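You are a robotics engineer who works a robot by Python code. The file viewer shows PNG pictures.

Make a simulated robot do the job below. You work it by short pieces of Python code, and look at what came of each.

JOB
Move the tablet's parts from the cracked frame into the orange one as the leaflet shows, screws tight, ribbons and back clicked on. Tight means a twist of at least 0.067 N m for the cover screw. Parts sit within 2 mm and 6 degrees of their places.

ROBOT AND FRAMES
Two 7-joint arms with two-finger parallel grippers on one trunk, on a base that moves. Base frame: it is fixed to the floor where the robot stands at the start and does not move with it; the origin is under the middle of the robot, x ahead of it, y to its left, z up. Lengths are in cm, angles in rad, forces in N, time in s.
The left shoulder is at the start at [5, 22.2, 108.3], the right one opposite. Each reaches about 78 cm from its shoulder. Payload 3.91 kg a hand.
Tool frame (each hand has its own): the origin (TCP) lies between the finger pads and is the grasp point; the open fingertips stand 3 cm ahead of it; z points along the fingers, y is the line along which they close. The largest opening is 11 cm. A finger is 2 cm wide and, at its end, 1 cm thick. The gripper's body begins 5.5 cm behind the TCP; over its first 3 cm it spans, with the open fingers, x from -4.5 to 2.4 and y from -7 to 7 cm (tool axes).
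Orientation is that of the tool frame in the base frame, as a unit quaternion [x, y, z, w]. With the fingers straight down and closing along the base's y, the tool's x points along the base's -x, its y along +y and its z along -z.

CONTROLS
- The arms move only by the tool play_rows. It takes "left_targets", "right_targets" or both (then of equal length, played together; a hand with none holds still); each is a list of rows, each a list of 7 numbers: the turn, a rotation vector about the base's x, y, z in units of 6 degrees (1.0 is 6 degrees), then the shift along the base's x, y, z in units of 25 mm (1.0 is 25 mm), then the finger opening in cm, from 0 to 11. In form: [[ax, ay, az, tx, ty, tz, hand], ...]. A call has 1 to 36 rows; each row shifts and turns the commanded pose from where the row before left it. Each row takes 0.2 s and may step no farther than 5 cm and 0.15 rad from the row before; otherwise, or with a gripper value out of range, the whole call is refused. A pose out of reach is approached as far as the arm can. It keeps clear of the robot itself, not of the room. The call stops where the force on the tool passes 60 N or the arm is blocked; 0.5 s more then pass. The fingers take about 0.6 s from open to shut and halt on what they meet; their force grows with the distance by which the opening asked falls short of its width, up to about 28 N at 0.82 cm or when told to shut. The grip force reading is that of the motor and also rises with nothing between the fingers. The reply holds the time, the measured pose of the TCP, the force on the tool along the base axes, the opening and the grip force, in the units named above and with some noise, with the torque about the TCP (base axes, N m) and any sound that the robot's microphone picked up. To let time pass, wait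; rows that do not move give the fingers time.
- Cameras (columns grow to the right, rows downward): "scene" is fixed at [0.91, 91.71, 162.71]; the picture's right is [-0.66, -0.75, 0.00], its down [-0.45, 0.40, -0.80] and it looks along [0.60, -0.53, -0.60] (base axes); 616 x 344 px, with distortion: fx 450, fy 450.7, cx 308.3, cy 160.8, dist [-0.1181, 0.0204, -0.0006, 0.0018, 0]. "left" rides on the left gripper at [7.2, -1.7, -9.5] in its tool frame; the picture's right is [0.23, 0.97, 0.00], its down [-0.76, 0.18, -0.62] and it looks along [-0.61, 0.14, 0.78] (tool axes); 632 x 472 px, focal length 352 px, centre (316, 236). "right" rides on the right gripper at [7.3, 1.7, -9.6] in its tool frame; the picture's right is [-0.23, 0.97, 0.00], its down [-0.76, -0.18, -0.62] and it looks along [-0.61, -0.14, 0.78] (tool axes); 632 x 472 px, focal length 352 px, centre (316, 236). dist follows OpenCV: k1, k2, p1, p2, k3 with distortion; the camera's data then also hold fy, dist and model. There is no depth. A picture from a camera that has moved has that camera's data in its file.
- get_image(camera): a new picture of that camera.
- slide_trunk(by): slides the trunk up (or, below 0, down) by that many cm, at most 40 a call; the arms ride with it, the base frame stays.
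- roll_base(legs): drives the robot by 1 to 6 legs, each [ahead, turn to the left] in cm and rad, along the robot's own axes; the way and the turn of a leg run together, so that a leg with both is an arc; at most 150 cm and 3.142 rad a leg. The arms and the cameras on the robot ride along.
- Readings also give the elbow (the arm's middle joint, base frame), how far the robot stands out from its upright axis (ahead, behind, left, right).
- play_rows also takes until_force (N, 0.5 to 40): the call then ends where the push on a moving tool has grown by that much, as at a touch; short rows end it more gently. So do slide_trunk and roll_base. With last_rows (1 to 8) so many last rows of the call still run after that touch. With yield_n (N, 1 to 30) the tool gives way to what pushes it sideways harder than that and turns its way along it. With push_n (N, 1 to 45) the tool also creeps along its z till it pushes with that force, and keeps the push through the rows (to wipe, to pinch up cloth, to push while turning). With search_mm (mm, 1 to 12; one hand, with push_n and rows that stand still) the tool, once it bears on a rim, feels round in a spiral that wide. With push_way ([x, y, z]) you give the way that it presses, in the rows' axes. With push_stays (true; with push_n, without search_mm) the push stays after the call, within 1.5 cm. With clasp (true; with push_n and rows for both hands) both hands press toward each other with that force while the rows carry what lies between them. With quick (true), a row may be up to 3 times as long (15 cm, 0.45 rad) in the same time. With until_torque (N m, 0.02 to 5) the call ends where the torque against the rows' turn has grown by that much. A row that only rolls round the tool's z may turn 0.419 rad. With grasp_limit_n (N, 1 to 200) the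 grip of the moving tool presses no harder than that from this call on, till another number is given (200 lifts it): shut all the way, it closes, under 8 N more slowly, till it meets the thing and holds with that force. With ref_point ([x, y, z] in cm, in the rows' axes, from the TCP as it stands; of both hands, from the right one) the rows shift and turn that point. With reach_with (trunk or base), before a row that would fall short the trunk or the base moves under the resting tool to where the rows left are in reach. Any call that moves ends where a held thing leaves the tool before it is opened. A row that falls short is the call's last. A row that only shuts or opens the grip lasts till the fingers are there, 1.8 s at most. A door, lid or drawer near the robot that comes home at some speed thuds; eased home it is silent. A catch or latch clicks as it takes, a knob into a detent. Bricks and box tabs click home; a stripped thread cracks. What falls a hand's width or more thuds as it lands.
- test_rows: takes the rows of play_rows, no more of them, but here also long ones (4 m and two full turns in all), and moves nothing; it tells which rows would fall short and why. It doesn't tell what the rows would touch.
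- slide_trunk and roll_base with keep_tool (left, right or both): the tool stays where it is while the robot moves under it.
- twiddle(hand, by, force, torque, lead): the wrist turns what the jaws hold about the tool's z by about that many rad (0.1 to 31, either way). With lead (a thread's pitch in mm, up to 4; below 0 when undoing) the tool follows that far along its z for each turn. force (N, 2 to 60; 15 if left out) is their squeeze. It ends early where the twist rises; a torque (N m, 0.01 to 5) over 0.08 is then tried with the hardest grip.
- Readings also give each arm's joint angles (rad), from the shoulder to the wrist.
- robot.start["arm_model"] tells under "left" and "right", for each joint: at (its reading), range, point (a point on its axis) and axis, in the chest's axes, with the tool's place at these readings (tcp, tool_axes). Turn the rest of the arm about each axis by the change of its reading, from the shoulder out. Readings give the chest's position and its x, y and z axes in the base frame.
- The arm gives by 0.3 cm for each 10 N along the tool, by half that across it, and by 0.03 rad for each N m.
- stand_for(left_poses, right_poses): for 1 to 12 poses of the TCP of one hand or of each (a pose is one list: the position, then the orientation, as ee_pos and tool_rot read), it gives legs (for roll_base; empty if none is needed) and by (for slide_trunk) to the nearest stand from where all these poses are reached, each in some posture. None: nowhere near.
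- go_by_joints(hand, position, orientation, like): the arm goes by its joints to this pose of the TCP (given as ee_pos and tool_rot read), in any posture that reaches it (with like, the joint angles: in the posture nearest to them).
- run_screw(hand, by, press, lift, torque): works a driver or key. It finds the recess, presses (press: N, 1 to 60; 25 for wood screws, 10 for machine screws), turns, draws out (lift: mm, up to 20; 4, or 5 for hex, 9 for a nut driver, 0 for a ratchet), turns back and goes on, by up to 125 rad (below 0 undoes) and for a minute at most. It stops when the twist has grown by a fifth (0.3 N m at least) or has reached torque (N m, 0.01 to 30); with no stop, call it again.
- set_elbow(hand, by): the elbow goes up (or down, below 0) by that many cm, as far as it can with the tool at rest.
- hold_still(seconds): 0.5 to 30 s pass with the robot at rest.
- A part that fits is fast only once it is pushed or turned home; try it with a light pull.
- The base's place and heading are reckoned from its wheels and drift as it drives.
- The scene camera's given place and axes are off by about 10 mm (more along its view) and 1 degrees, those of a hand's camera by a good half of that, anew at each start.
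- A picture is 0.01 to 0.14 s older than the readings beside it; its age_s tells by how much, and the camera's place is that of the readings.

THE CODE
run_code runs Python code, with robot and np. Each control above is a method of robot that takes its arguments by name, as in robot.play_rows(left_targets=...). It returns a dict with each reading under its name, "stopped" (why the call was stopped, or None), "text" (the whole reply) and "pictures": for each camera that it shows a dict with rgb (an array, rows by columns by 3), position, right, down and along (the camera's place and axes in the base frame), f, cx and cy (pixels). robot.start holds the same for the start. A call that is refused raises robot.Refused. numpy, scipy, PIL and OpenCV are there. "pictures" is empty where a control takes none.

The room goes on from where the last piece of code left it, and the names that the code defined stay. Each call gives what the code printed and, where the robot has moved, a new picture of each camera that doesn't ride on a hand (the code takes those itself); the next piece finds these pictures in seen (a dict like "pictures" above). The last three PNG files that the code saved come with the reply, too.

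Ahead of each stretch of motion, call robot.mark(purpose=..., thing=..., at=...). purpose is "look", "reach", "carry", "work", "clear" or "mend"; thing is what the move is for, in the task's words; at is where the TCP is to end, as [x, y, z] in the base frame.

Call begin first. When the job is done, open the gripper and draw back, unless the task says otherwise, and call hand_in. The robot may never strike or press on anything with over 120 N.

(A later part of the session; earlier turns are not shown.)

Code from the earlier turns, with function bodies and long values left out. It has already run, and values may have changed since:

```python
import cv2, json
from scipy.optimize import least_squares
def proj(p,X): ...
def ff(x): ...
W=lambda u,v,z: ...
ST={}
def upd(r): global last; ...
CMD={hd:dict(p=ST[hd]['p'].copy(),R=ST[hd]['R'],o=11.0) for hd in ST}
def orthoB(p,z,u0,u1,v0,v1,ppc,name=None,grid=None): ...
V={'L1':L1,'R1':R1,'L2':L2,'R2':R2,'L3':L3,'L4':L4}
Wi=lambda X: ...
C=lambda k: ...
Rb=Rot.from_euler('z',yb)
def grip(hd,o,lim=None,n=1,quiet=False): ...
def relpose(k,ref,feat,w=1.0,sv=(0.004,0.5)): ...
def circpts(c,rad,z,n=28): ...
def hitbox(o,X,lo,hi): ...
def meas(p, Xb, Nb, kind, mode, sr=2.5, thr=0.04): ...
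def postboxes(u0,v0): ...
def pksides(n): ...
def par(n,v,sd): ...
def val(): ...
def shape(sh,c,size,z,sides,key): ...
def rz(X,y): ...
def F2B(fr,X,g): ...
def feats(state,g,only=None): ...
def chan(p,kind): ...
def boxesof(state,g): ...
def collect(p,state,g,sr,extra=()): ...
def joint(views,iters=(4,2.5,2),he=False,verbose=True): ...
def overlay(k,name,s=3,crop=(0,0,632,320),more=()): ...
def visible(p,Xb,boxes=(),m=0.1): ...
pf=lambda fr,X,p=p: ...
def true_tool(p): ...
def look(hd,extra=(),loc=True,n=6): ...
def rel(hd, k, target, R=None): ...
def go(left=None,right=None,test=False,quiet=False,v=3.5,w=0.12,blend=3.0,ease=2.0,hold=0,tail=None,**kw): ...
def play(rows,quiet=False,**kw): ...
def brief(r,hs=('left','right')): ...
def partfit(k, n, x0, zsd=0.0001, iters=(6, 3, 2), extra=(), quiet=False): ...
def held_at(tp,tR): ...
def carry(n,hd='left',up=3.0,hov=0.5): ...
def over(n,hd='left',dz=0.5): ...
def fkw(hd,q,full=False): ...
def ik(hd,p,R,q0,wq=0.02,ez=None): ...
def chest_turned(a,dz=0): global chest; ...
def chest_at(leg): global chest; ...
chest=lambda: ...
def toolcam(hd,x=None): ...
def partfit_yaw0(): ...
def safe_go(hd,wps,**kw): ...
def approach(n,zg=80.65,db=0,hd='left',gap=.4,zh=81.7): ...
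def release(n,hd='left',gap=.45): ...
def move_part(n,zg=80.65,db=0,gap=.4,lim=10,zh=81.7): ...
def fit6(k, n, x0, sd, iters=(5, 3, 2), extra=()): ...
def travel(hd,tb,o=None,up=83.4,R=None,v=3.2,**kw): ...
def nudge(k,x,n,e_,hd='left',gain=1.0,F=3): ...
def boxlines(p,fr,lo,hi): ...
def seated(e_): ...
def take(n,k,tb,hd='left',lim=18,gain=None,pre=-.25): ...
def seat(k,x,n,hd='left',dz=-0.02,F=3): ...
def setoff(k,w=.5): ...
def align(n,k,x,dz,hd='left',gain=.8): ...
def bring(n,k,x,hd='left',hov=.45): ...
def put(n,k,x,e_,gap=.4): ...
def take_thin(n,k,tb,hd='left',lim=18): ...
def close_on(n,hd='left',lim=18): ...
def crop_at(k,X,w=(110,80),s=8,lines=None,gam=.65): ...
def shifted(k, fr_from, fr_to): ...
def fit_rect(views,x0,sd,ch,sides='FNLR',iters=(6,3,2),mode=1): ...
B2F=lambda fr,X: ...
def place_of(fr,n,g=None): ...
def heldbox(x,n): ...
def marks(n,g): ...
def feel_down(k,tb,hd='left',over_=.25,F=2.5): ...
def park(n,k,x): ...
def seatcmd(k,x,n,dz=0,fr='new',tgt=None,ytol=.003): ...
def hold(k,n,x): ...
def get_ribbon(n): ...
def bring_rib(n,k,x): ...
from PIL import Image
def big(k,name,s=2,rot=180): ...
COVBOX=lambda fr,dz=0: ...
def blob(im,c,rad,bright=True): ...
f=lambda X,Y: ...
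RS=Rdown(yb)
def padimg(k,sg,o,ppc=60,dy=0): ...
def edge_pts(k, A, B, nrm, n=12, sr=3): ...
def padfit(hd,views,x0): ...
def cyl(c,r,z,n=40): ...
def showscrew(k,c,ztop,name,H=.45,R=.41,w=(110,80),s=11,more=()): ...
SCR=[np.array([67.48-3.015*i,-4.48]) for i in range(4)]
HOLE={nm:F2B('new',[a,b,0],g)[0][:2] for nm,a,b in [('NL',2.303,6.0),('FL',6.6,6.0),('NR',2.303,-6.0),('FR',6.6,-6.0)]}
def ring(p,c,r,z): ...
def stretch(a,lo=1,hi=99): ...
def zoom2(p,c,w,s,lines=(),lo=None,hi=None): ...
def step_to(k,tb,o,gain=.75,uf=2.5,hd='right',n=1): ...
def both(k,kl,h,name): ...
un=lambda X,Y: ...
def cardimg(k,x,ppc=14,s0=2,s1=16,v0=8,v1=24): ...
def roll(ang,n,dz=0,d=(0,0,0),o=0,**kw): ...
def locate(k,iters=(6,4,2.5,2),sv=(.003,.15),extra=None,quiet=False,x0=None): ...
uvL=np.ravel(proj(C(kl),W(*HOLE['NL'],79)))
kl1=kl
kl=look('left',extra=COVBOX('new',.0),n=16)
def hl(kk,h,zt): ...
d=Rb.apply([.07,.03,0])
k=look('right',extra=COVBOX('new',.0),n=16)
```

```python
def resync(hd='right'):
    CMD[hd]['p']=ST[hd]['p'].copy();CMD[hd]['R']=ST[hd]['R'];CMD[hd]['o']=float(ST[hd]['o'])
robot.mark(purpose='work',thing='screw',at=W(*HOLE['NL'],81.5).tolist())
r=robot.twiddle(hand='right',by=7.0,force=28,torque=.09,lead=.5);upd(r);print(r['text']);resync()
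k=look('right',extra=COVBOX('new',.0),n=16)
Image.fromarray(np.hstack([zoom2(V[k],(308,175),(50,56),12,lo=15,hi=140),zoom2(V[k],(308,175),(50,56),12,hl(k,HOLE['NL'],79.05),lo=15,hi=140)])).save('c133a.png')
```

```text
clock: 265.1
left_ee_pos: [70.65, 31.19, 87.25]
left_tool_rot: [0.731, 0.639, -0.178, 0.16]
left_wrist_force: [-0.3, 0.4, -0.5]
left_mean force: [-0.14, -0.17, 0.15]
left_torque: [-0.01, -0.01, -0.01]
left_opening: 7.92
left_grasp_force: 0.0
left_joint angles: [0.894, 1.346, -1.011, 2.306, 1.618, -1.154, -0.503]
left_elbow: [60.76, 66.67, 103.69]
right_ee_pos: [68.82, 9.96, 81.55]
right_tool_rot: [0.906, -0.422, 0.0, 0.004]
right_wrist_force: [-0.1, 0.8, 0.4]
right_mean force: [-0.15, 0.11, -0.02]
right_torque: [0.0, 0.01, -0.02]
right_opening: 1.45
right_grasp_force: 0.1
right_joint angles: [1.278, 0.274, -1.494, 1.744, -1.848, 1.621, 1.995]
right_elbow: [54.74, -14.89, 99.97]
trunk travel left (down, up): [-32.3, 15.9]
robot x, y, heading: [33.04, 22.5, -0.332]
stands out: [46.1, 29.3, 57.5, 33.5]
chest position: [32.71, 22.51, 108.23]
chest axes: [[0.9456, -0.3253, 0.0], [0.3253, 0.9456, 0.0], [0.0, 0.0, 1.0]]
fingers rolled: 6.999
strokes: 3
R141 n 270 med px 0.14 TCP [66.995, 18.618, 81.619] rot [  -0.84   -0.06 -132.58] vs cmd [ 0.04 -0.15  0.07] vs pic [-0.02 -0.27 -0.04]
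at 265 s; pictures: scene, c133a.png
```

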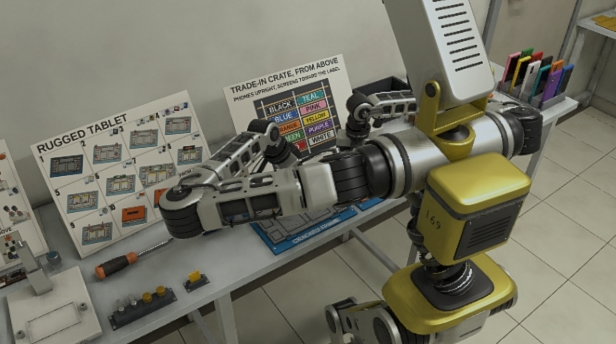

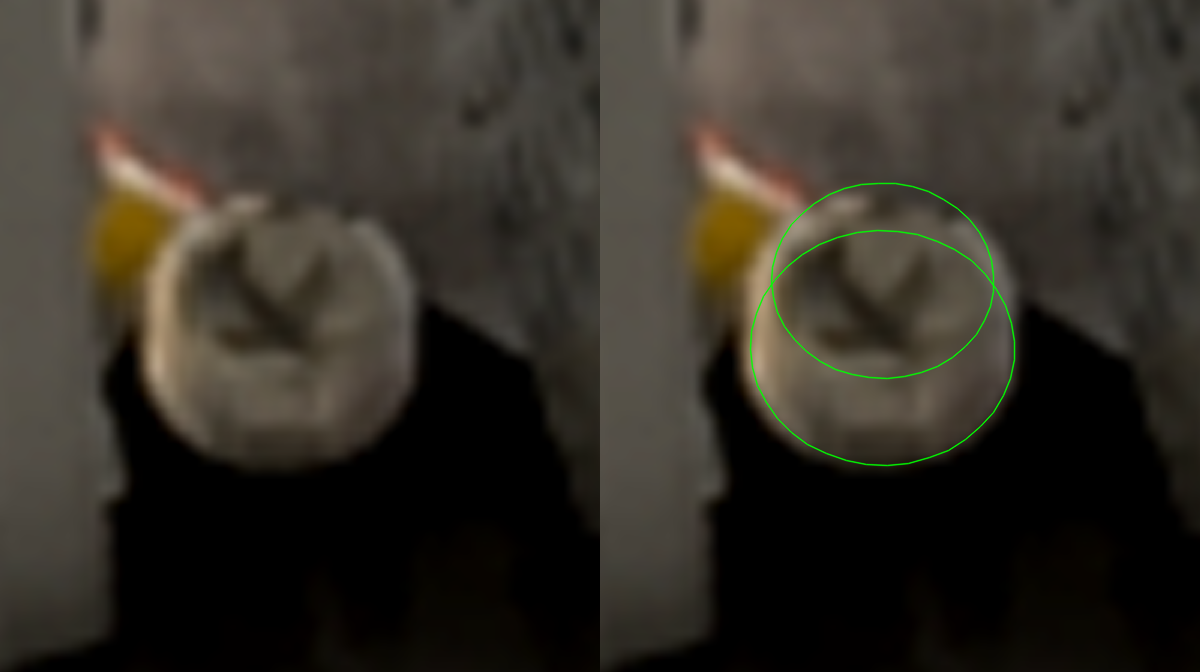

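```python
r=robot.twiddle(hand='right',by=20.0,force=28,torque=.09,lead=.5);upd(r);print(r['text'][r['text'].find('right_ee'):]);print(r['stopped']);resync()
k=look('right',extra=COVBOX('new',.0),n=16);kl=look('left',extra=COVBOX('new',.0),n=16)
Image.fromarray(np.hstack([zoom2(V[k],(308,175),(50,56),10,lo=15,hi=140),zoom2(V[k],(308,175),(50,56),10,hl(k,HOLE['NL'],78.87),lo=15,hi=140),zoom2(V[kl],uvL,(20,28),20,lo=20,hi=130)])).save('c134a.png')
```

```text
right_ee_pos: [66.32, 14.08, 81.1]
right_tool_rot: [0.723, 0.691, -0.002, 0.002]
right_wrist_force: [-0.1, -0.1, 0.0]
right_mean force: [0.11, 0.01, 0.06]
right_torque: [-0.03, -0.01, -0.02]
right_opening: 0.0
right_grasp_force: 21.9
right_joint angles: [1.368, 0.187, -1.639, 1.801, -1.789, 1.52, -0.229]
right_elbow: [56.5, -12.91, 102.21]
trunk travel left (down, up): [-32.4, 15.8]
robot x, y, heading: [33.04, 22.5, -0.332]
stands out: [40.3, 29.3, 57.5, 30.6]
chest position: [32.71, 22.51, 108.23]
chest axes: [[0.9456, -0.3253, 0.0], [0.3253, 0.9456, 0.0], [0.0, 0.0, 1.0]]
fingers rolled: 13.439
strokes: 5
stopped: the grip shut on nothing
the grip shut on nothing
R142 n 188 med px 0.29 TCP [63.719, 22.327, 81.115] rot [-0.47  0.28  4.56] vs cmd [-0.23 -0.2   0.02] vs pic [-0.04 -0.49  0.05]
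L143 n 656 med px 0.27 TCP [66.057, 39.827, 87.171] rot [-27.87  -0.29  -0.39] vs cmd [ 0.06 -0.17  0.17] vs pic [ 0.1   0.   -0.09]
at 354 s; pictures: scene, c134a.png
```

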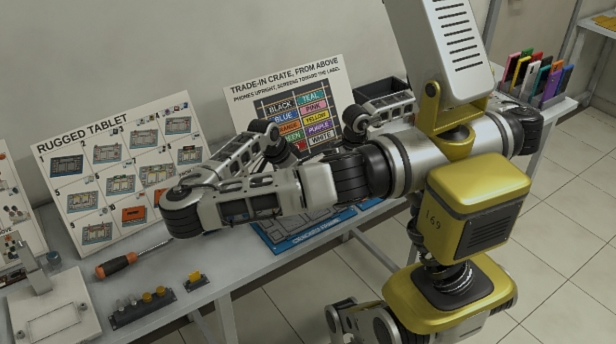

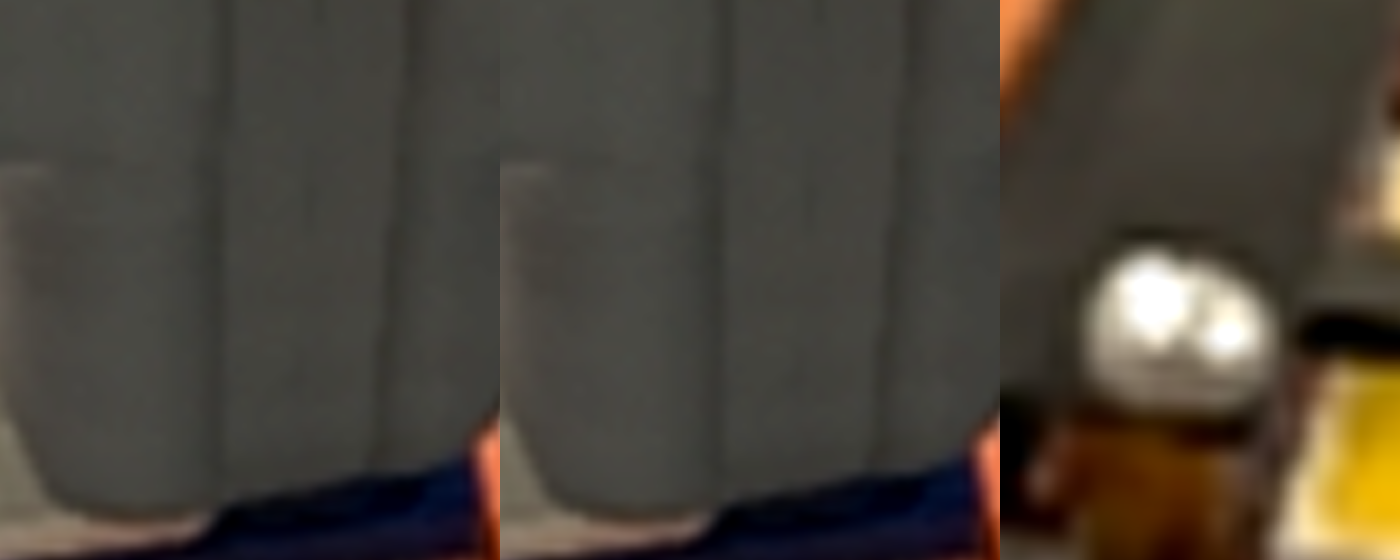

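```python
overlay(k,'c135a.png',2)
overlay(kl,'c135b.png',5,crop=(200,150,400,290))
Image.fromarray(np.hstack([zoom2(V[kk],(290,225),(140,100),5,lo=0,hi=220) for kk in ['L123',kl]])).save('c135c.png')
```

```text
at 354 s; pictures: c135a.png, c135b.png, c135c.png
```

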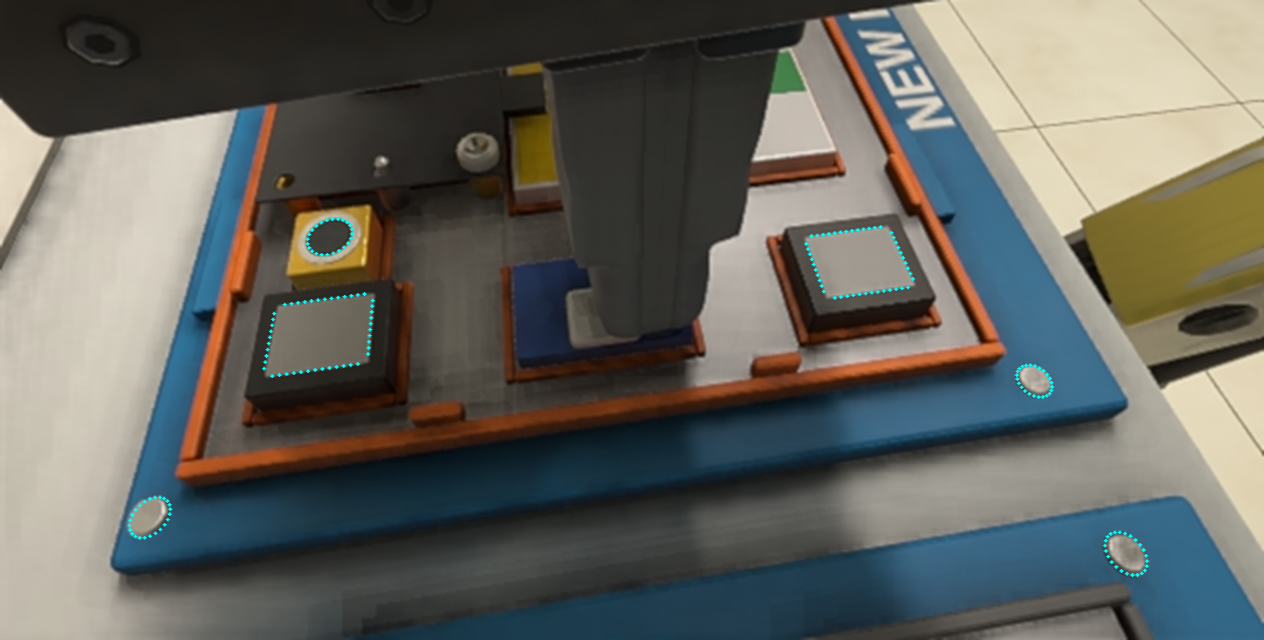

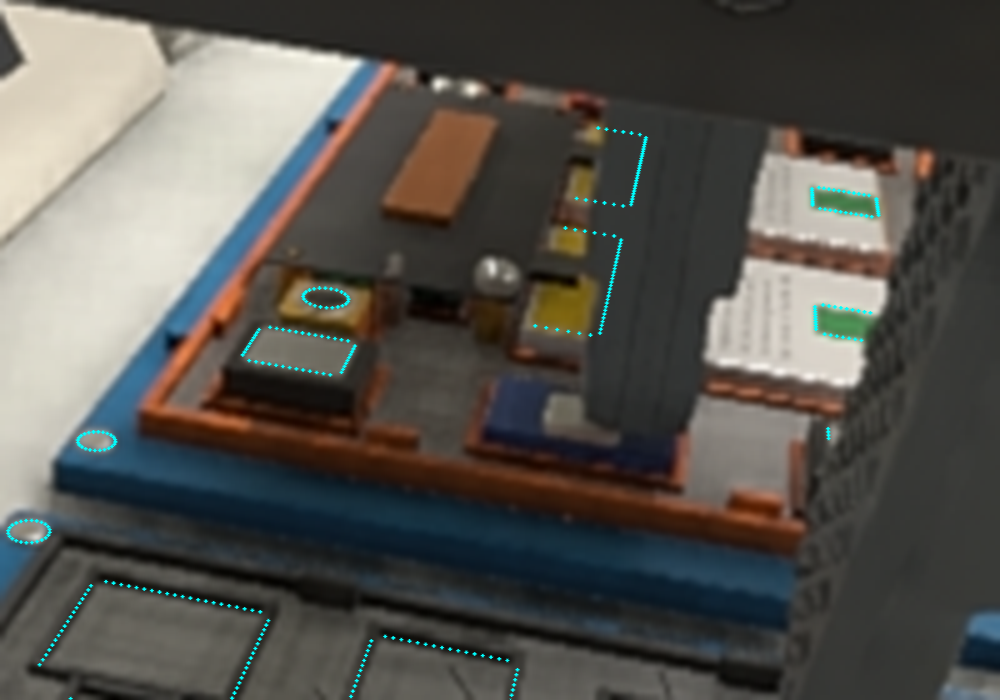

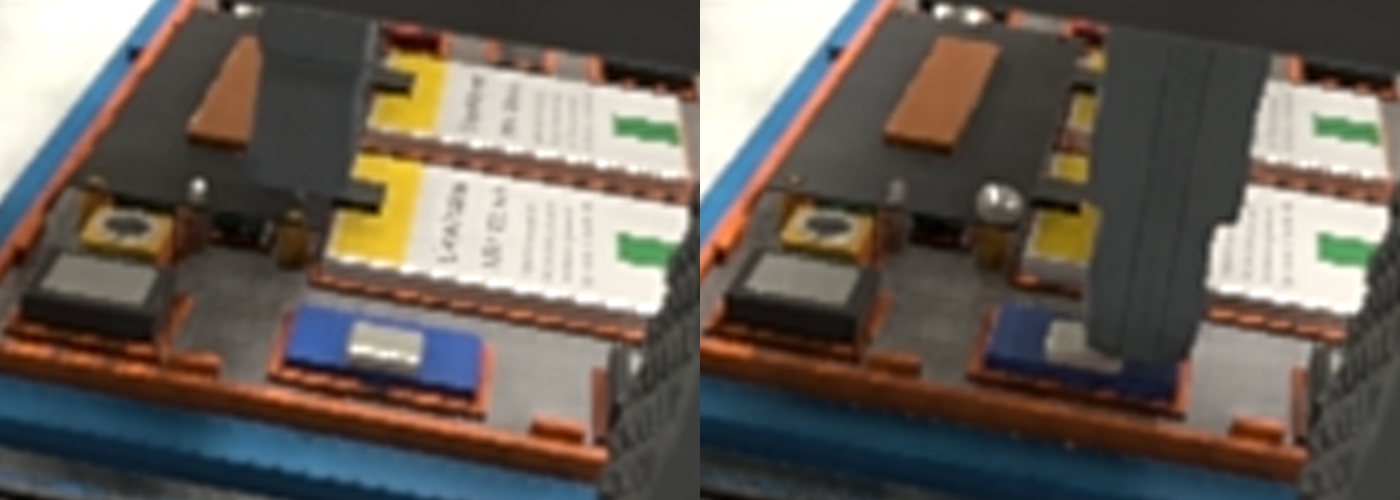

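```python
h=HOLE['NL']
uv=np.ravel(proj(C(k),W(*h,78.6)));uvl=np.ravel(proj(C(kl),W(*h,78.6)))
Image.fromarray(np.vstack([np.hstack([zoom2(V[k],uv,(40,36),14),zoom2(V[k],uv,(40,36),14,hl(k,h,78.85))]),np.hstack([zoom2(V[kl],uvl,(20,18),28,hi=255),zoom2(V[kl],uvl,(20,18),28,hl(kl,h,78.85),hi=255)])])).save('c136a.png')
r0=robot.get_image(camera='right');print(r0.keys());print(r0['text'])
# cover top from the far-left hole seen in several views
for kk in ['R129','R131','R141','R142']:
    p=C(kk);q=np.ravel(proj(p,W(*HOLE['FL'],78.35)));print(kk,q)
```

```text
dict_keys(['stopped', 'text', 'taken', 'pictures'])
taken
R129 [414.42 146.17]
R131 [205.07 152.21]
R141 [212.74 113.43]
R142 [487.32 228.88]
at 354 s; pictures: c136a.png
```

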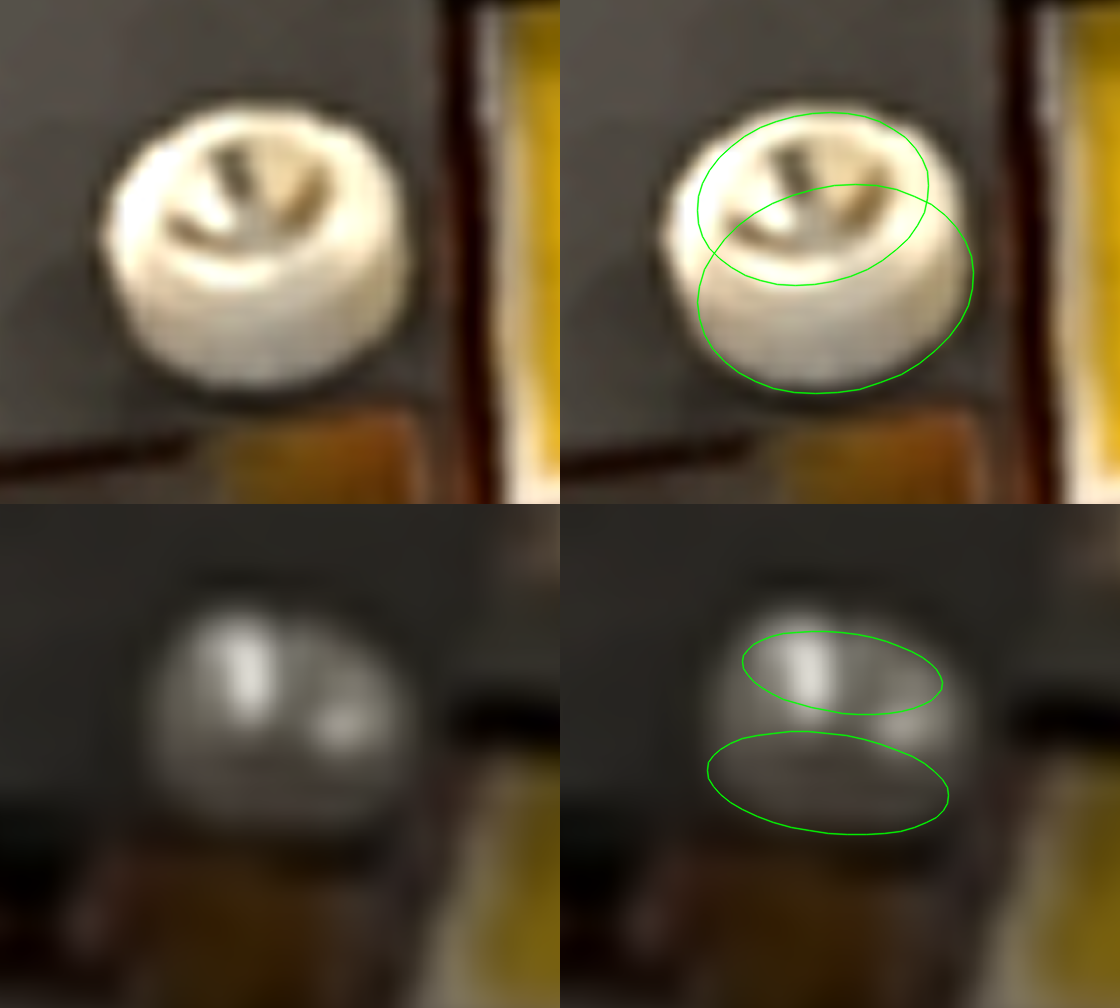

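```python
robot.mark(purpose='mend',thing='screw',at=W(*h,81.56).tolist())
c,Rc=rel('right',k,np.r_[h,82.3],RS)
c=c+Rb.apply([-.05,0,0])
p0=CMD['right']['p']
safe_go('right',[(p0+[0,0,1.6],None,.6,.8),(c+[0,0,.4],Rc,1.9,.3),(c,Rc,1.9)],v=1.5,w=.14,ease=2)
k=look('right',extra=COVBOX('new',.0),n=8)
def step_to(k,tb,o,gain=.75,uf=2.5,hd='right',n=1,R=None):
    e_=np.array(tb)-Wi(V[k]['tt']);d=Rb.apply(e_*[gain,gain,1]);print('  step',e_.round(3))
    rv=np.zeros(3)
    if R is not None:
        rv=(R*V[k]['tRR'].inv()).as_rotvec();rv[2]=0;rv=rv*.8*(np.linalg.norm(rv)>.006)/np.radians(6)
    rows=[[*rv,d[0]/2.5,d[1]/2.5,d[2]/2.5/n,o]]+[[0,0,0,0,0,d[2]/2.5/n,o]]*(n-1)
    return play({hd:rows},until_force=uf)
step_to(k,np.r_[h,81.58],1.7,n=3,R=RS)
k=look('right',extra=COVBOX('new',.0),n=12)
Image.fromarray(np.hstack([zoom2(V[k],(308,175),(50,56),10,lo=15,hi=140),zoom2(V[k],(308,175),(50,56),10,hl(k,h,78.87),lo=15,hi=140)])).save('c137a.png')
```

```text
right read [66.89 18.64 82.24] F [-0.   0.3  0.7] T [-0.01, -0.02, 0.01] open 1.91 gf 0.1 t 357.7
R144 n 351 med px 0.14 TCP [66.907, 18.467, 82.317] rot [ 0.15  0.14 89.89] vs cmd [-0.23 -0.28  0.03] vs pic [ 0.02 -0.34 -0.04]
  step [ 0.06  0.08 -0.74]
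right read [66.85 18.86 81.51] F [-0.   1.  -0.4] T [0.02, 0.02, -0.01] open 1.68 gf 0.0 t 359.0
R145 n 319 med px 0.14 TCP [66.979, 18.644, 81.553] rot [ 0.24  0.25 89.92] vs cmd [-0.2  -0.17  0.  ] vs pic [-0.15 -0.25  0.05]
at 359 s; pictures: scene, c137a.png
```

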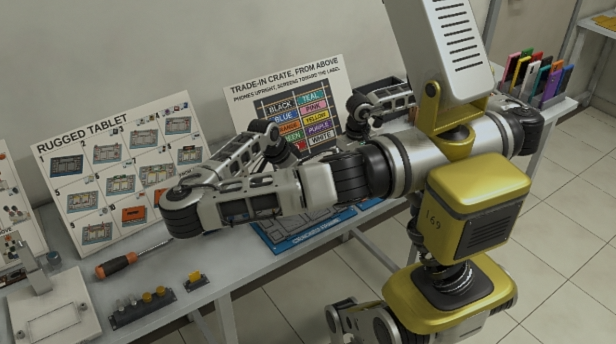

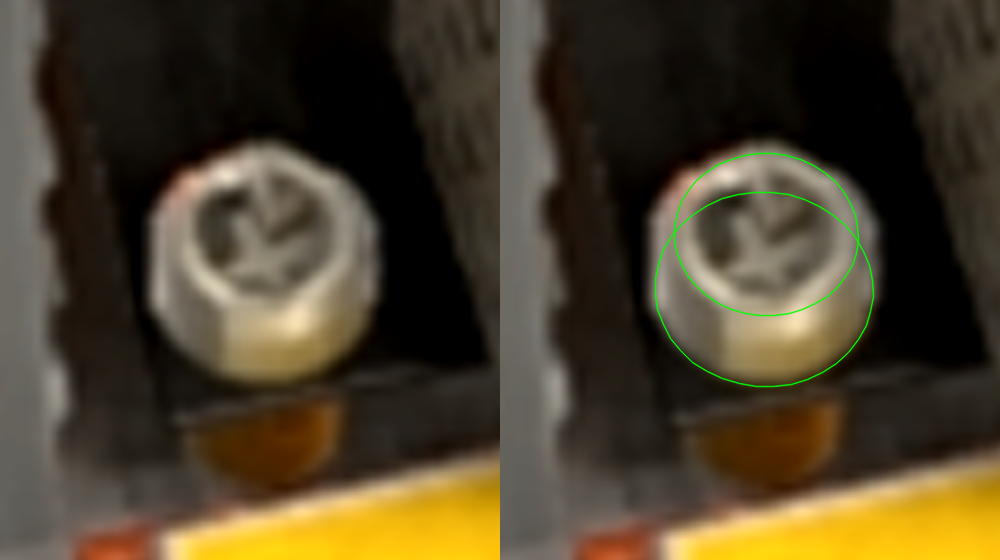

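```python
robot.mark(purpose='work',thing='screw',at=W(*h,81.56).tolist())
d=Rb.apply([-.01,-.055,0])
play({'right':[[0,0,0,d[0]/2.5,d[1]/2.5,.02/2.5,1.7]]},quiet=True)
r=grip('right',0.,200)
r=roll(2.4,30,dz=-.01,until_torque=.06)
print(r['text'][r['text'].find('right_ee'):])
k=look('right',extra=COVBOX('new',.0),n=12)
Image.fromarray(np.hstack([zoom2(V[k],(308,175),(50,56),10,lo=15,hi=140),zoom2(V[k],(308,175),(50,56),10,hl(k,h,78.87),lo=15,hi=140)])).save('c138a.png')
```

```text
right read [66.98 18.72 81.4 ] F [-0.6 -0.3 -0.4] T [0.0, 0.02, 0.0] open 0.73 gf 28.2 t 360.0
right read [67.   18.73 81.38] F [ 0.9 -0.5 -0.4] T [0.0, 0.0, -0.02] open 0.72 gf 28.0 t 366.4
right_ee_pos: [68.86, 9.92, 81.38]
right_tool_rot: [0.953, 0.304, 0.003, 0.002]
right_wrist_force: [0.8, -0.6, -0.4]
right_torque: [0.0, 0.0, -0.02]
right_opening: 0.72
right_grasp_force: 28.0
right_joint angles: [1.326, 0.284, -1.555, 1.756, -1.819, 1.56, 0.522]
right_elbow: [54.93, -15.5, 101.28]
right joints allow a turn about the tool's z of: [2.618, -3.491]
trunk travel left (down, up): [-32.4, 15.8]
robot x, y, heading: [33.04, 22.5, -0.332]
stands out: [46.4, 29.3, 57.5, 33.5]
chest position: [32.71, 22.5, 108.23]
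chest axes: [[0.9456, -0.3253, 0.0], [0.3253, 0.9456, 0.0], [0.0, 0.0, 1.0]]
R146 n 259 med px 0.21 TCP [66.954, 18.567, 81.555] rot [  0.25  -0.47 -47.19] vs cmd [-0.22 -0.19 -0.  ] vs pic [-0.09 -0.23  0.08]
at 366 s; pictures: scene, c138a.png
```

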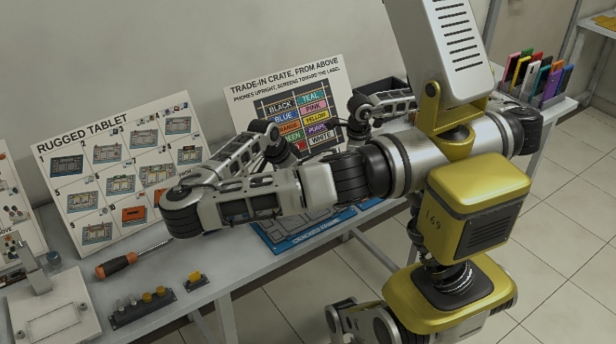

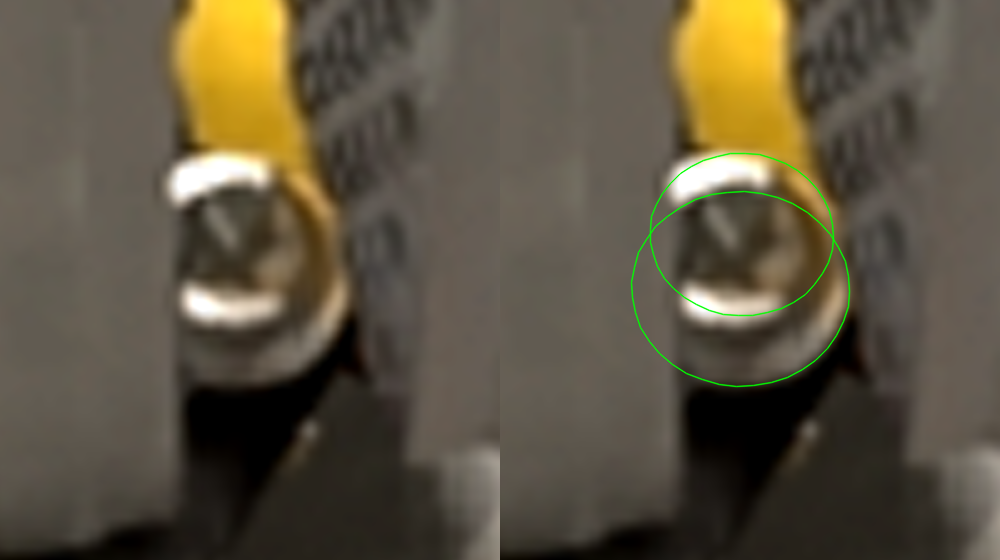

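```python
r=roll(2.1,24,dz=-.01,until_torque=.06)
def meanT(n=6):
    T=[];F=[]
    for i in range(n):
        r=robot.play_rows(right_targets=[[0,0,0,0,0,0,CMD['right']['o']]]);T.append(r['right_torque']);F.append(r['right_wrist_force'])
    upd(r);print('mean T',np.mean(T,0).round(3).tolist(),'sd',np.std(T,0).round(3).tolist(),'F',np.mean(F,0).round(2));return np.mean(T,0)
meanT(4)
k=look('right',extra=COVBOX('new',.0),n=12)
def topview(k,h,z,r=.6,ppc=300):
    im=orthoB(C(k),z,h[0]-r,h[0]+r,h[1]-r,h[1]+r,ppc);return stretch(im,1,98)
Image.fromarray(np.hstack([topview(kk,h,78.8) for kk in ['R142','R145','R146',k]])).save('c139a.png')
```

```text
right read [67.   18.72 81.36] F [ 2.9  2.5 -0.4] T [0.05, -0.06, 0.04] open 0.72 gf 27.9 t 371.6
mean T [0.045, -0.065, -0.005] sd [0.011, 0.038, 0.009] F [2.82 1.55 0.08]
R147 n 155 med px 0.12 TCP [67.008, 18.565, 81.494] rot [   0.16   -0.07 -167.41] vs cmd [-0.16 -0.19 -0.05] vs pic [ 0.04 -0.24 -0.08]
at 373 s; pictures: scene, c139a.png
```

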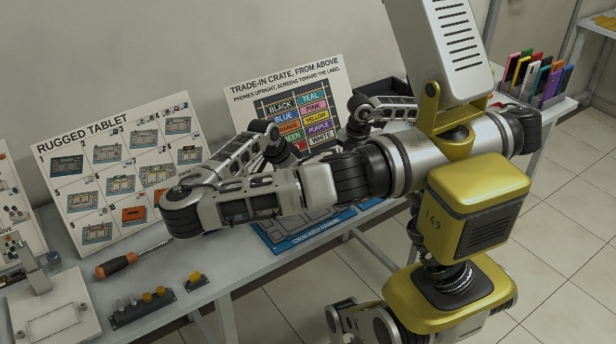

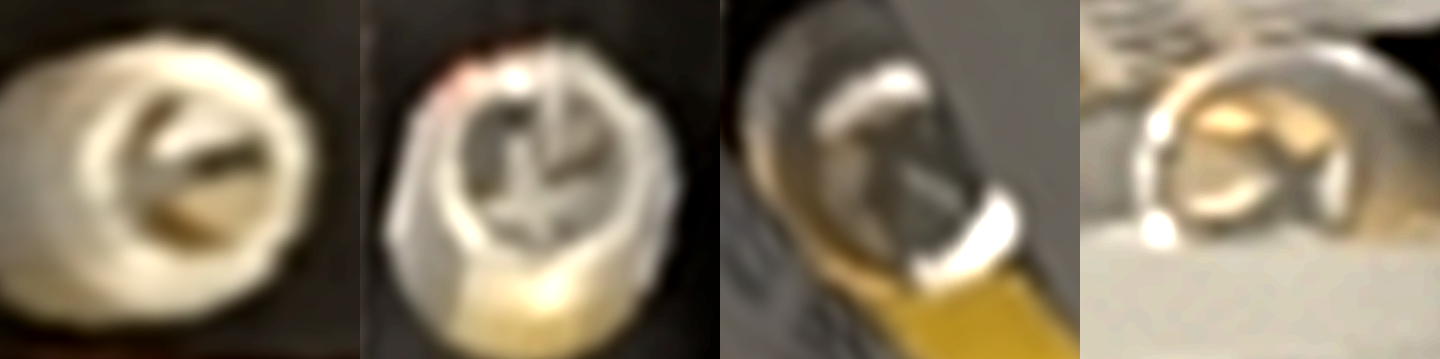

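```python
def back(ang,o=1.7,d=(0,0,0)):
    n=int(np.ceil(ang/.40));w=np.minimum(1,np.minimum(np.arange(n+1)+1,n+1-np.arange(n+1))/2.);w=w/w.sum()
    if (w*ang).max()>.415: n+=1;w=np.minimum(1,np.minimum(np.arange(n+1)+1,n+1-np.arange(n+1))/2.);w=w/w.sum()
    rows=[[0,0,0,0,0,0,o]]+[[0,0,ang*x/np.radians(6),*(np.array(d)*x/2.5),o] for x in w]
    return play({'right':rows},quiet=True)
back(4.5)
k=look('right',extra=COVBOX('new',.0),n=10);k0=k
Image.fromarray(np.hstack([zoom2(V[k],(308,175),(50,56),10,lo=15,hi=140),zoom2(V[k],(308,175),(50,56),10,hl(k,h,78.87),lo=15,hi=140),cv2.resize(topview(k,h,78.8),(560,560))])).save('c140a.png')
```

```text
R148 n 318 med px 0.13 TCP [66.916, 18.472, 81.533] rot [ 0.03 -0.08 90.28] vs cmd [-0.26 -0.29 -0.01] vs pic [-0.08 -0.36  0.03]
at 376 s; pictures: scene, c140a.png
```

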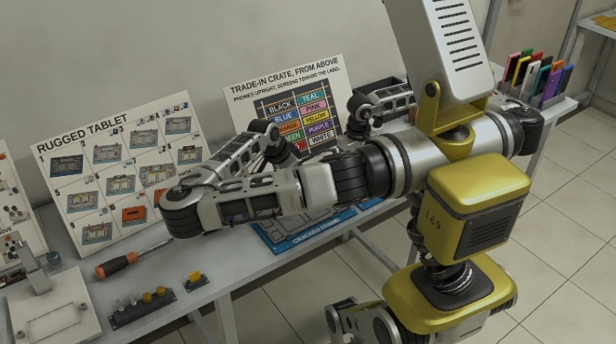

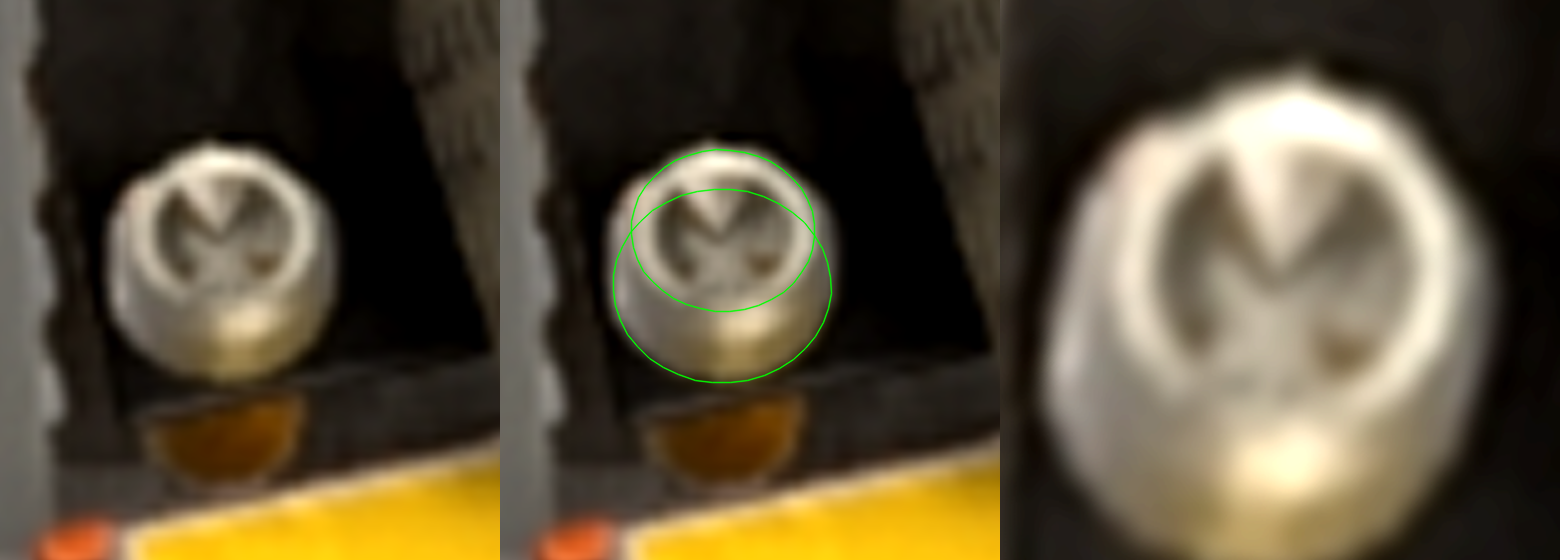

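```python
d=Rb.apply([.02,.03,0])
play({'right':[[0,0,0,d[0]/2.5,d[1]/2.5,0,1.2],[0,0,0,0,0,0,0]]})
r=roll(4.5,36,dz=-.02,until_torque=.06)
print(r['text'][r['text'].find('right_ee'):])
meanT(4)
k=look('right',extra=COVBOX('new',.0),n=12)
```

```text
right read [66.82 18.76 81.52] F [-0.8 -2.2 -0.2] T [0.07, 0.06, 0.09] open 0.74 gf 28.3 t 377.4
right read [66.83 18.8  81.52] F [-0.5 -1.8  0.2] T [0.04, -0.03, -0.01] open 0.74 gf 27.7 t 379.1
   ['stopped in row 5 (right hand): the torque grew by the amount asked; the commanded pose is now the measured one']
right_ee_pos: [68.7, 10.01, 81.52]
right_tool_rot: [0.279, 0.96, 0.001, -0.002]
right_wrist_force: [-0.7, -1.7, 0.2]
right_torque: [0.04, -0.03, -0.01]
right_opening: 0.74
right_grasp_force: 27.7
right_joint angles: [1.422, 0.279, -1.66, 1.751, -1.733, 1.47, -1.419]
right_elbow: [55.4, -15.15, 103.73]
right joints allow a turn about the tool's z of: [4.538, -1.571]
trunk travel left (down, up): [-32.4, 15.8]
robot x, y, heading: [33.04, 22.5, -0.332]
stands out: [42.9, 29.3, 57.5, 33.7]
chest position: [32.71, 22.5, 108.23]
chest axes: [[0.9456, -0.3253, 0.0], [0.3253, 0.9456, 0.0001], [-0.0001, -0.0001, 1.0]]
stopped in row 5 (right hand): the torque grew by the amount asked; the commanded pose is now the measured one
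mean T [0.0, -0.015, 0.005] sd [0.035, 0.039, 0.009] F [-0.62 -0.68  0.32]
R149 n 361 med px 0.25 TCP [66.876, 18.529, 81.541] rot [ 0.14 -0.04 64.88] vs cmd [-0.31 -0.26 -0.  ] vs pic [-0.07 -0.33  0.04]
at 380 s; pictures: scene
```

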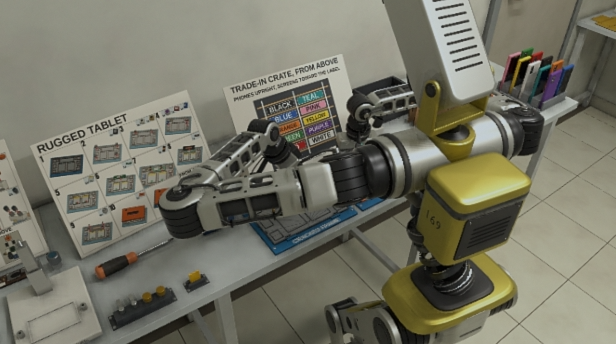

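```python
resync();CMD['right']['o']=0.
def creep(ang,n,reads=3):
    T=[]
    r=roll(ang,n,quiet=True);T.append(r['right_torque'][2])
    for i in range(reads):
        r=robot.play_rows(right_targets=[[0,0,0,0,0,0,0]]);T.append(r['right_torque'][2])
    upd(r);print('Tz',T,'mean',np.round(np.mean(T),3),'q7',ST['right']['q'][6],'open',r['right_opening'],'F',r['right_wrist_force'],[l for l in r['text'].split('\n') if 'heard' in l]);return np.mean(T)
for i in range(3):
    t=creep(.05,1)
    if t>.08: break
```

```text
Tz [0.05, 0.03, 0.03, 0.04] mean 0.038 q7 -1.377 open 0.74 F [-0.7, 0.8, 0.4] []
Tz [0.1, 0.01, 0.0, 0.01] mean 0.03 q7 -1.326 open 0.72 F [0.9, 1.2, 0.2] []
Tz [0.06, 0.01, -0.02, 0.01] mean 0.015 q7 -1.276 open 0.72 F [1.0, 0.9, 0.0] []
at 384 s; pictures: scene
```

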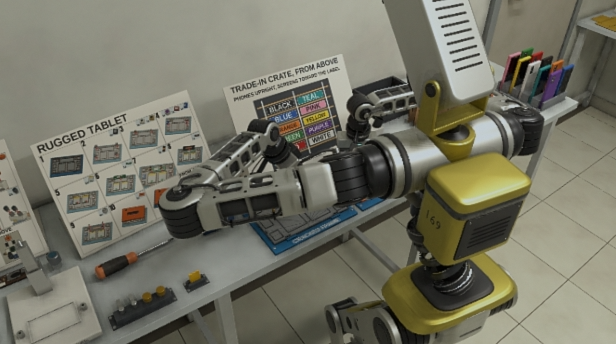

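```python
q0=ST['right']['q'][6]
r=roll(1.0,30,until_torque=.095)
print(r['text'][r['text'].find('right_ee'):]);print('turned',ST['right']['q'][6]-q0)
```

```text
right read [67.03 18.81 81.44] F [2.7 2.  0.8] T [0.03, -0.08, 0.01] open 0.73 gf 28.2 t 392.9
right_ee_pos: [68.9, 10.0, 81.44]
right_tool_rot: [0.756, 0.655, 0.001, 0.0]
right_wrist_force: [2.9, 1.6, 0.8]
right_torque: [0.03, -0.08, 0.01]
right_opening: 0.73
right_grasp_force: 28.2
right_joint angles: [1.367, 0.283, -1.599, 1.751, -1.78, 1.522, -0.283]
right_elbow: [55.11, -15.2, 102.06]
right joints allow a turn about the tool's z of: [3.491, -2.618]
trunk travel left (down, up): [-32.4, 15.8]
robot x, y, heading: [33.04, 22.5, -0.332]
stands out: [44.2, 29.3, 57.5, 33.5]
chest position: [32.74, 22.51, 108.23]
chest axes: [[0.9456, -0.3253, -0.0003], [0.3253, 0.9456, -0.0002], [0.0003, 0.0001, 1.0]]
turned 0.9930000000000001
at 393 s; pictures: scene
```

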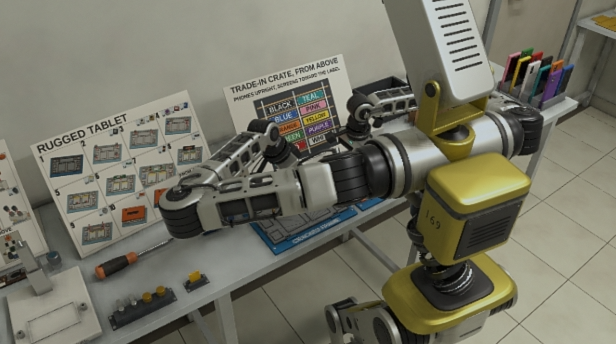

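```python
k=look('right',extra=COVBOX('new',.0),n=20)
Image.fromarray(np.vstack([np.hstack([topview(kk,h,78.75) for kk in ['R148','R149',k]]),np.hstack([zoom2(V[kk],(308,177),(30,30),12) for kk in ['R148','R149',k]])])).save('c141a.png')
```

```text
R150 n 164 med px 0.14 TCP [66.959, 18.59, 81.514] rot [-0.19  0.06 -0.7 ] vs cmd [ 0.13 -0.21 -0.01] vs pic [-0.08 -0.36  0.07]
at 393 s; pictures: c141a.png
```

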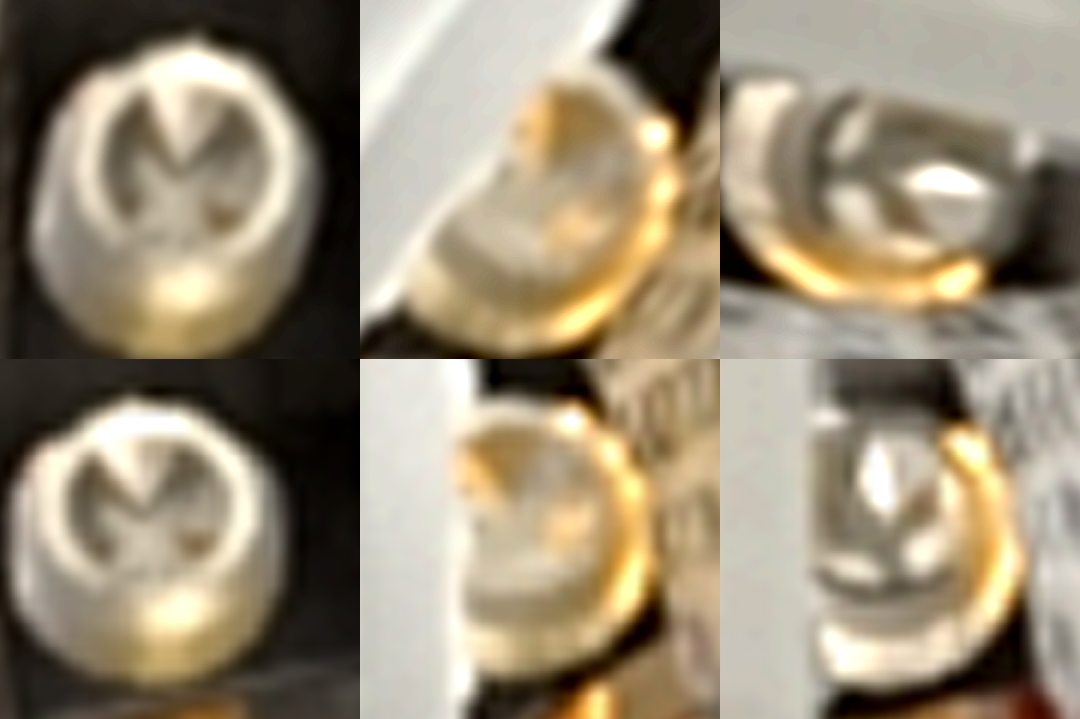

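```python
robot.mark(purpose='clear',thing='screw',at=(CMD['right']['p']+[0,0,2]).tolist())
grip('right',1.7)
k=look('right',extra=COVBOX('new',.0),n=20)
def holeview(kk,nm,z=78.33,r=.45,ppc=330):
    hh=HOLE[nm];im=orthoB(C(kk),z,hh[0]-r,hh[0]+r,hh[1]-r,hh[1]+r,ppc);im=stretch(im,1,99.5).copy()
    cv2.circle(im,(int(r*ppc),)*2,int(.21*ppc),(0,255,0),1,cv2.LINE_AA);cv2.putText(im,kk+nm,(4,14),0,.5,(0,255,255));return im
Image.fromarray(np.vstack([np.hstack([holeview(kk,'FL') for kk in ['R129',k,'R147','R141']]),np.hstack([holeview(kk,nm) for kk,nm in [('R119','NR'),('R148','NR'),('R119','FR'),('R148','FR')]])])).save('c142a.png')
```

```text
right read [66.87 18.82 81.5 ] F [-0.1 -0.4  0.4] T [-0.02, 0.02, -0.03] open 1.76 gf 0.1 t 393.4
R151 n 177 med px 0.15 TCP [66.801, 18.538, 81.494] rot [-0.13  0.03 -1.08] vs cmd [-0.03 -0.26 -0.03] vs pic [-0.16 -0.42  0.01]
Traceback (most recent call last):
  File "code142", line 8, in <module>
    Image.fromarray(np.vstack([np.hstack([holeview(kk,'FL') for kk in ['R129',k,'R147','R141']]),np.hstack([holeview(kk,nm) for kk,nm in [('R119','NR'),('R148','NR'),('R119','FR'),('R148','FR')]])])).save('c142a.png')
                    ~~~~~~~~~^^^^^^^^^^^^^^^^^^^^^^^^^^^^^^^^^^^^^^^^^^^^^^^^^^^^^^^^^^^^^^^^^^^^^^^^^^^^^^^^^^^^^^^^^^^^^^^^^^^^^^^^^^^^^^^^^^^^^^^^^^^^^^^^^^^^^^^^^^^^^^^^^^^^^^^^^^^^^^^^^^^^^^^^^
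ValueError: all the input array dimensions except for the concatenation axis must match exactly, but along dimension 1, the array at index 0 has size 1184 and the array at index 1 has size 1188
at 393 s; pictures: scene
```

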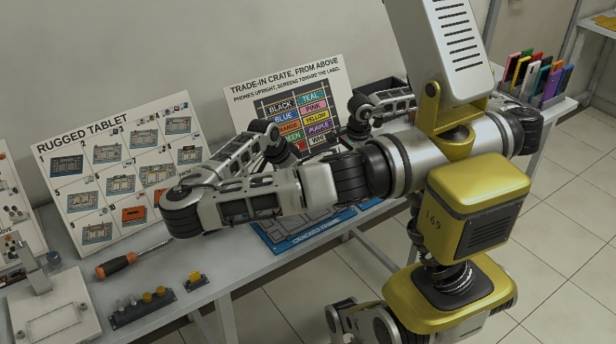

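```python
def holeview(kk,nm,z=78.33,r=.45,ppc=330):
    hh=HOLE[nm];im=orthoB(C(kk),z,hh[0]-r,hh[0]+r,hh[1]-r,hh[1]+r,ppc);im=cv2.resize(stretch(im,1,99.5),(297,297))
    cv2.circle(im,(int(r*ppc),)*2,int(.21*ppc),(0,255,0),1,cv2.LINE_AA);cv2.putText(im,kk+nm,(4,14),0,.5,(0,255,255));return im
Image.fromarray(np.vstack([np.hstack([holeview(kk,'FL') for kk in ['R129',k,'R147','R141']]),np.hstack([holeview(kk,nm) for kk,nm in [('R119','NR'),('R148','NR'),('R119','FR'),('R148','FR')]])])).save('c142b.png')
Image.fromarray(np.hstack([topview(kk,h,78.75) for kk in ['R148',k]]+[zoom2(V[k],(308,177),(30,30),12)])).save('c142c.png')
```

```text
Traceback (most recent call last):
  File "code143", line 6, in <module>
    Image.fromarray(np.hstack([topview(kk,h,78.75) for kk in ['R148',k]]+[zoom2(V[k],(308,177),(30,30),12)])).save('c142c.png')
                    ~~~~~~~~~^^^^^^^^^^^^^^^^^^^^^^^^^^^^^^^^^^^^^^^^^^^^^^^^^^^^^^^^^^^^^^^^^^^^^^^^^^^^^^^
ValueError: all the input array dimensions except for the concatenation axis must match exactly, but along dimension 0, the array at index 0 has size 359 and the array at index 2 has size 360
at 393 s; pictures: c142b.png
```

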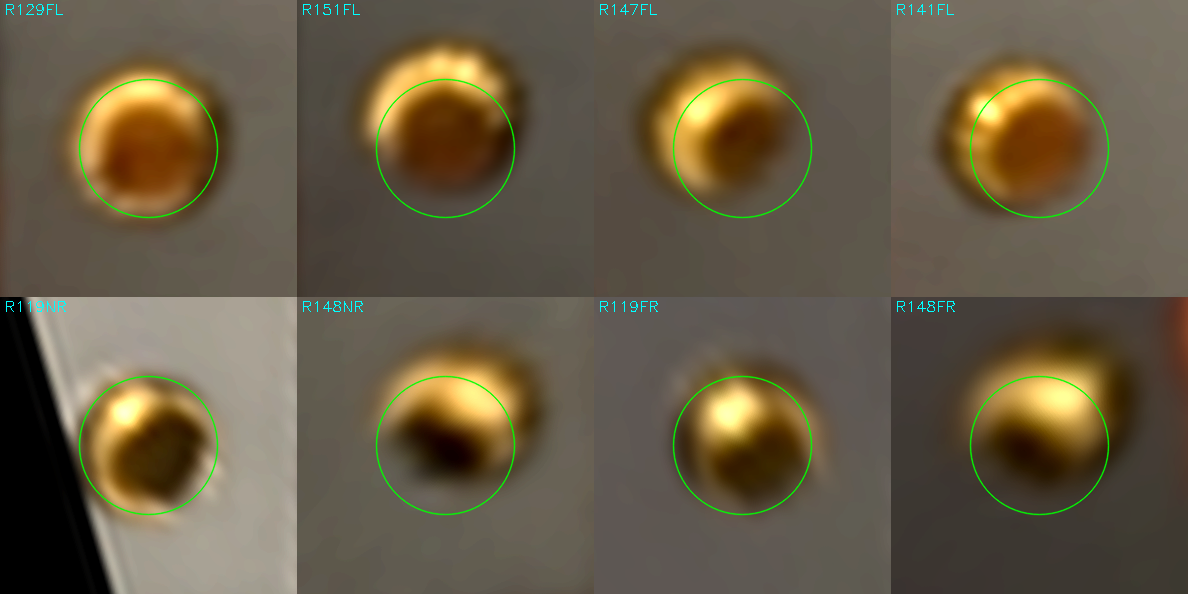

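```python
def topview(k,h,z,r=.6,ppc=300):
    im=orthoB(C(k),z,h[0]-r,h[0]+r,h[1]-r,h[1]+r,ppc);return cv2.resize(stretch(im,1,98),(360,360))
def headfit(k,c0,ztop,quiet=False):
    # match the head's look in view k (rectified on its top plane) by its round outline
    p=C(k);c=np.array(c0,float)
    ang=np.arange(24)*2*np.pi/24;N_=np.c_[np.cos(ang),np.sin(ang),np.zeros(24)]
    cam=Wi(p['position']);away=np.r_[c-cam[:2],0];away/=np.linalg.norm(away)
    zz=np.where(N_@away>.05,ztop-.09,ztop-.43);zz[np.abs(N_@away)<.3]=ztop-.25
    for sr in (2.5,1.5):
        X=np.c_[c+.45*N_[:,:2],zz];uv,nn,ok=meas(p,X,N_,'bl',-1,sr,.02)
        ok&=visible(p,X,(),m=.0)
        f=lambda c:((proj(p,Rb.apply(np.c_[c+.45*N_[:,:2],zz][ok]))-uv[ok])*nn[ok]).sum(1)
        s=least_squares(lambda x:f(x[:2])+x[2],np.r_[c,0],loss='cauchy',f_scale=.4);c=s.x[:2]
    if not quiet: print('  head',c.round(3).tolist(),'n',ok.sum(),'grow px',s.x[2].round(2),'med',np.median(abs(s.fun)).round(2))
    return c
for kk in ['R117','R118','R119']:
    locate(kk,quiet=True);print(kk,Wi(V[kk]['tt']));headfit(kk,SCR[0],77.8);headfit(kk,SCR[1],77.8)
def to_screw(i,k):
    robot.mark(purpose='reach',thing='screw',at=W(*SCR[i],80.5).tolist())
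    c,Rc=rel('right',k,np.r_[SCR[i],81.2],RS);c=c+Rb.apply([0,0,0])
    p0=CMD['right']['p']
    safe_go('right',[(np.r_[p0[:2],83.0],None,None,1),(np.r_[c[:2],83.0],Rc,1.8,1),(c,Rc,1.8)],v=2.8,w=.14,ease=3)
    return look('right',extra=COVBOX('new',.0),n=10)
k=to_screw(1,k);cS=headfit(k,SCR[1],77.8)
showscrew(k,cS,77.8,'c143a.png',R=.45);
```

```text
R117 [67.34 -4.72 82.85]
  head [67.477, -4.485] n 24 grow px -0.22 med 0.12
  head [64.432, -4.491] n 24 grow px -0.55 med 0.23
R118 [67.41 -4.41 80.78]
  head [67.498, -4.474] n 19 grow px -0.12 med 0.17
  head [64.447, -4.496] n 23 grow px -0.56 med 0.19
R119 [67.52 -4.52 80.52]
  head [67.494, -4.496] n 18 grow px -0.21 med 0.22
  head [64.433, -4.514] n 24 grow px -0.79 med 0.28
right read [64.29 -4.36 81.15] F [0.1 0.2 0.1] T [0.03, 0.0, -0.03] open 1.76 gf 0.0 t 396.9
R152 n 153 med px 0.18 TCP [64.406, -4.578, 81.193] rot [ 0.19  0.15 90.14] vs cmd [-0.09 -0.36 -0.03] vs pic [-0.05 -0.32  0.05]
  head [64.507, -4.451] n 23 grow px -0.19 med 0.28
at 397 s; pictures: scene, c143a.png
```

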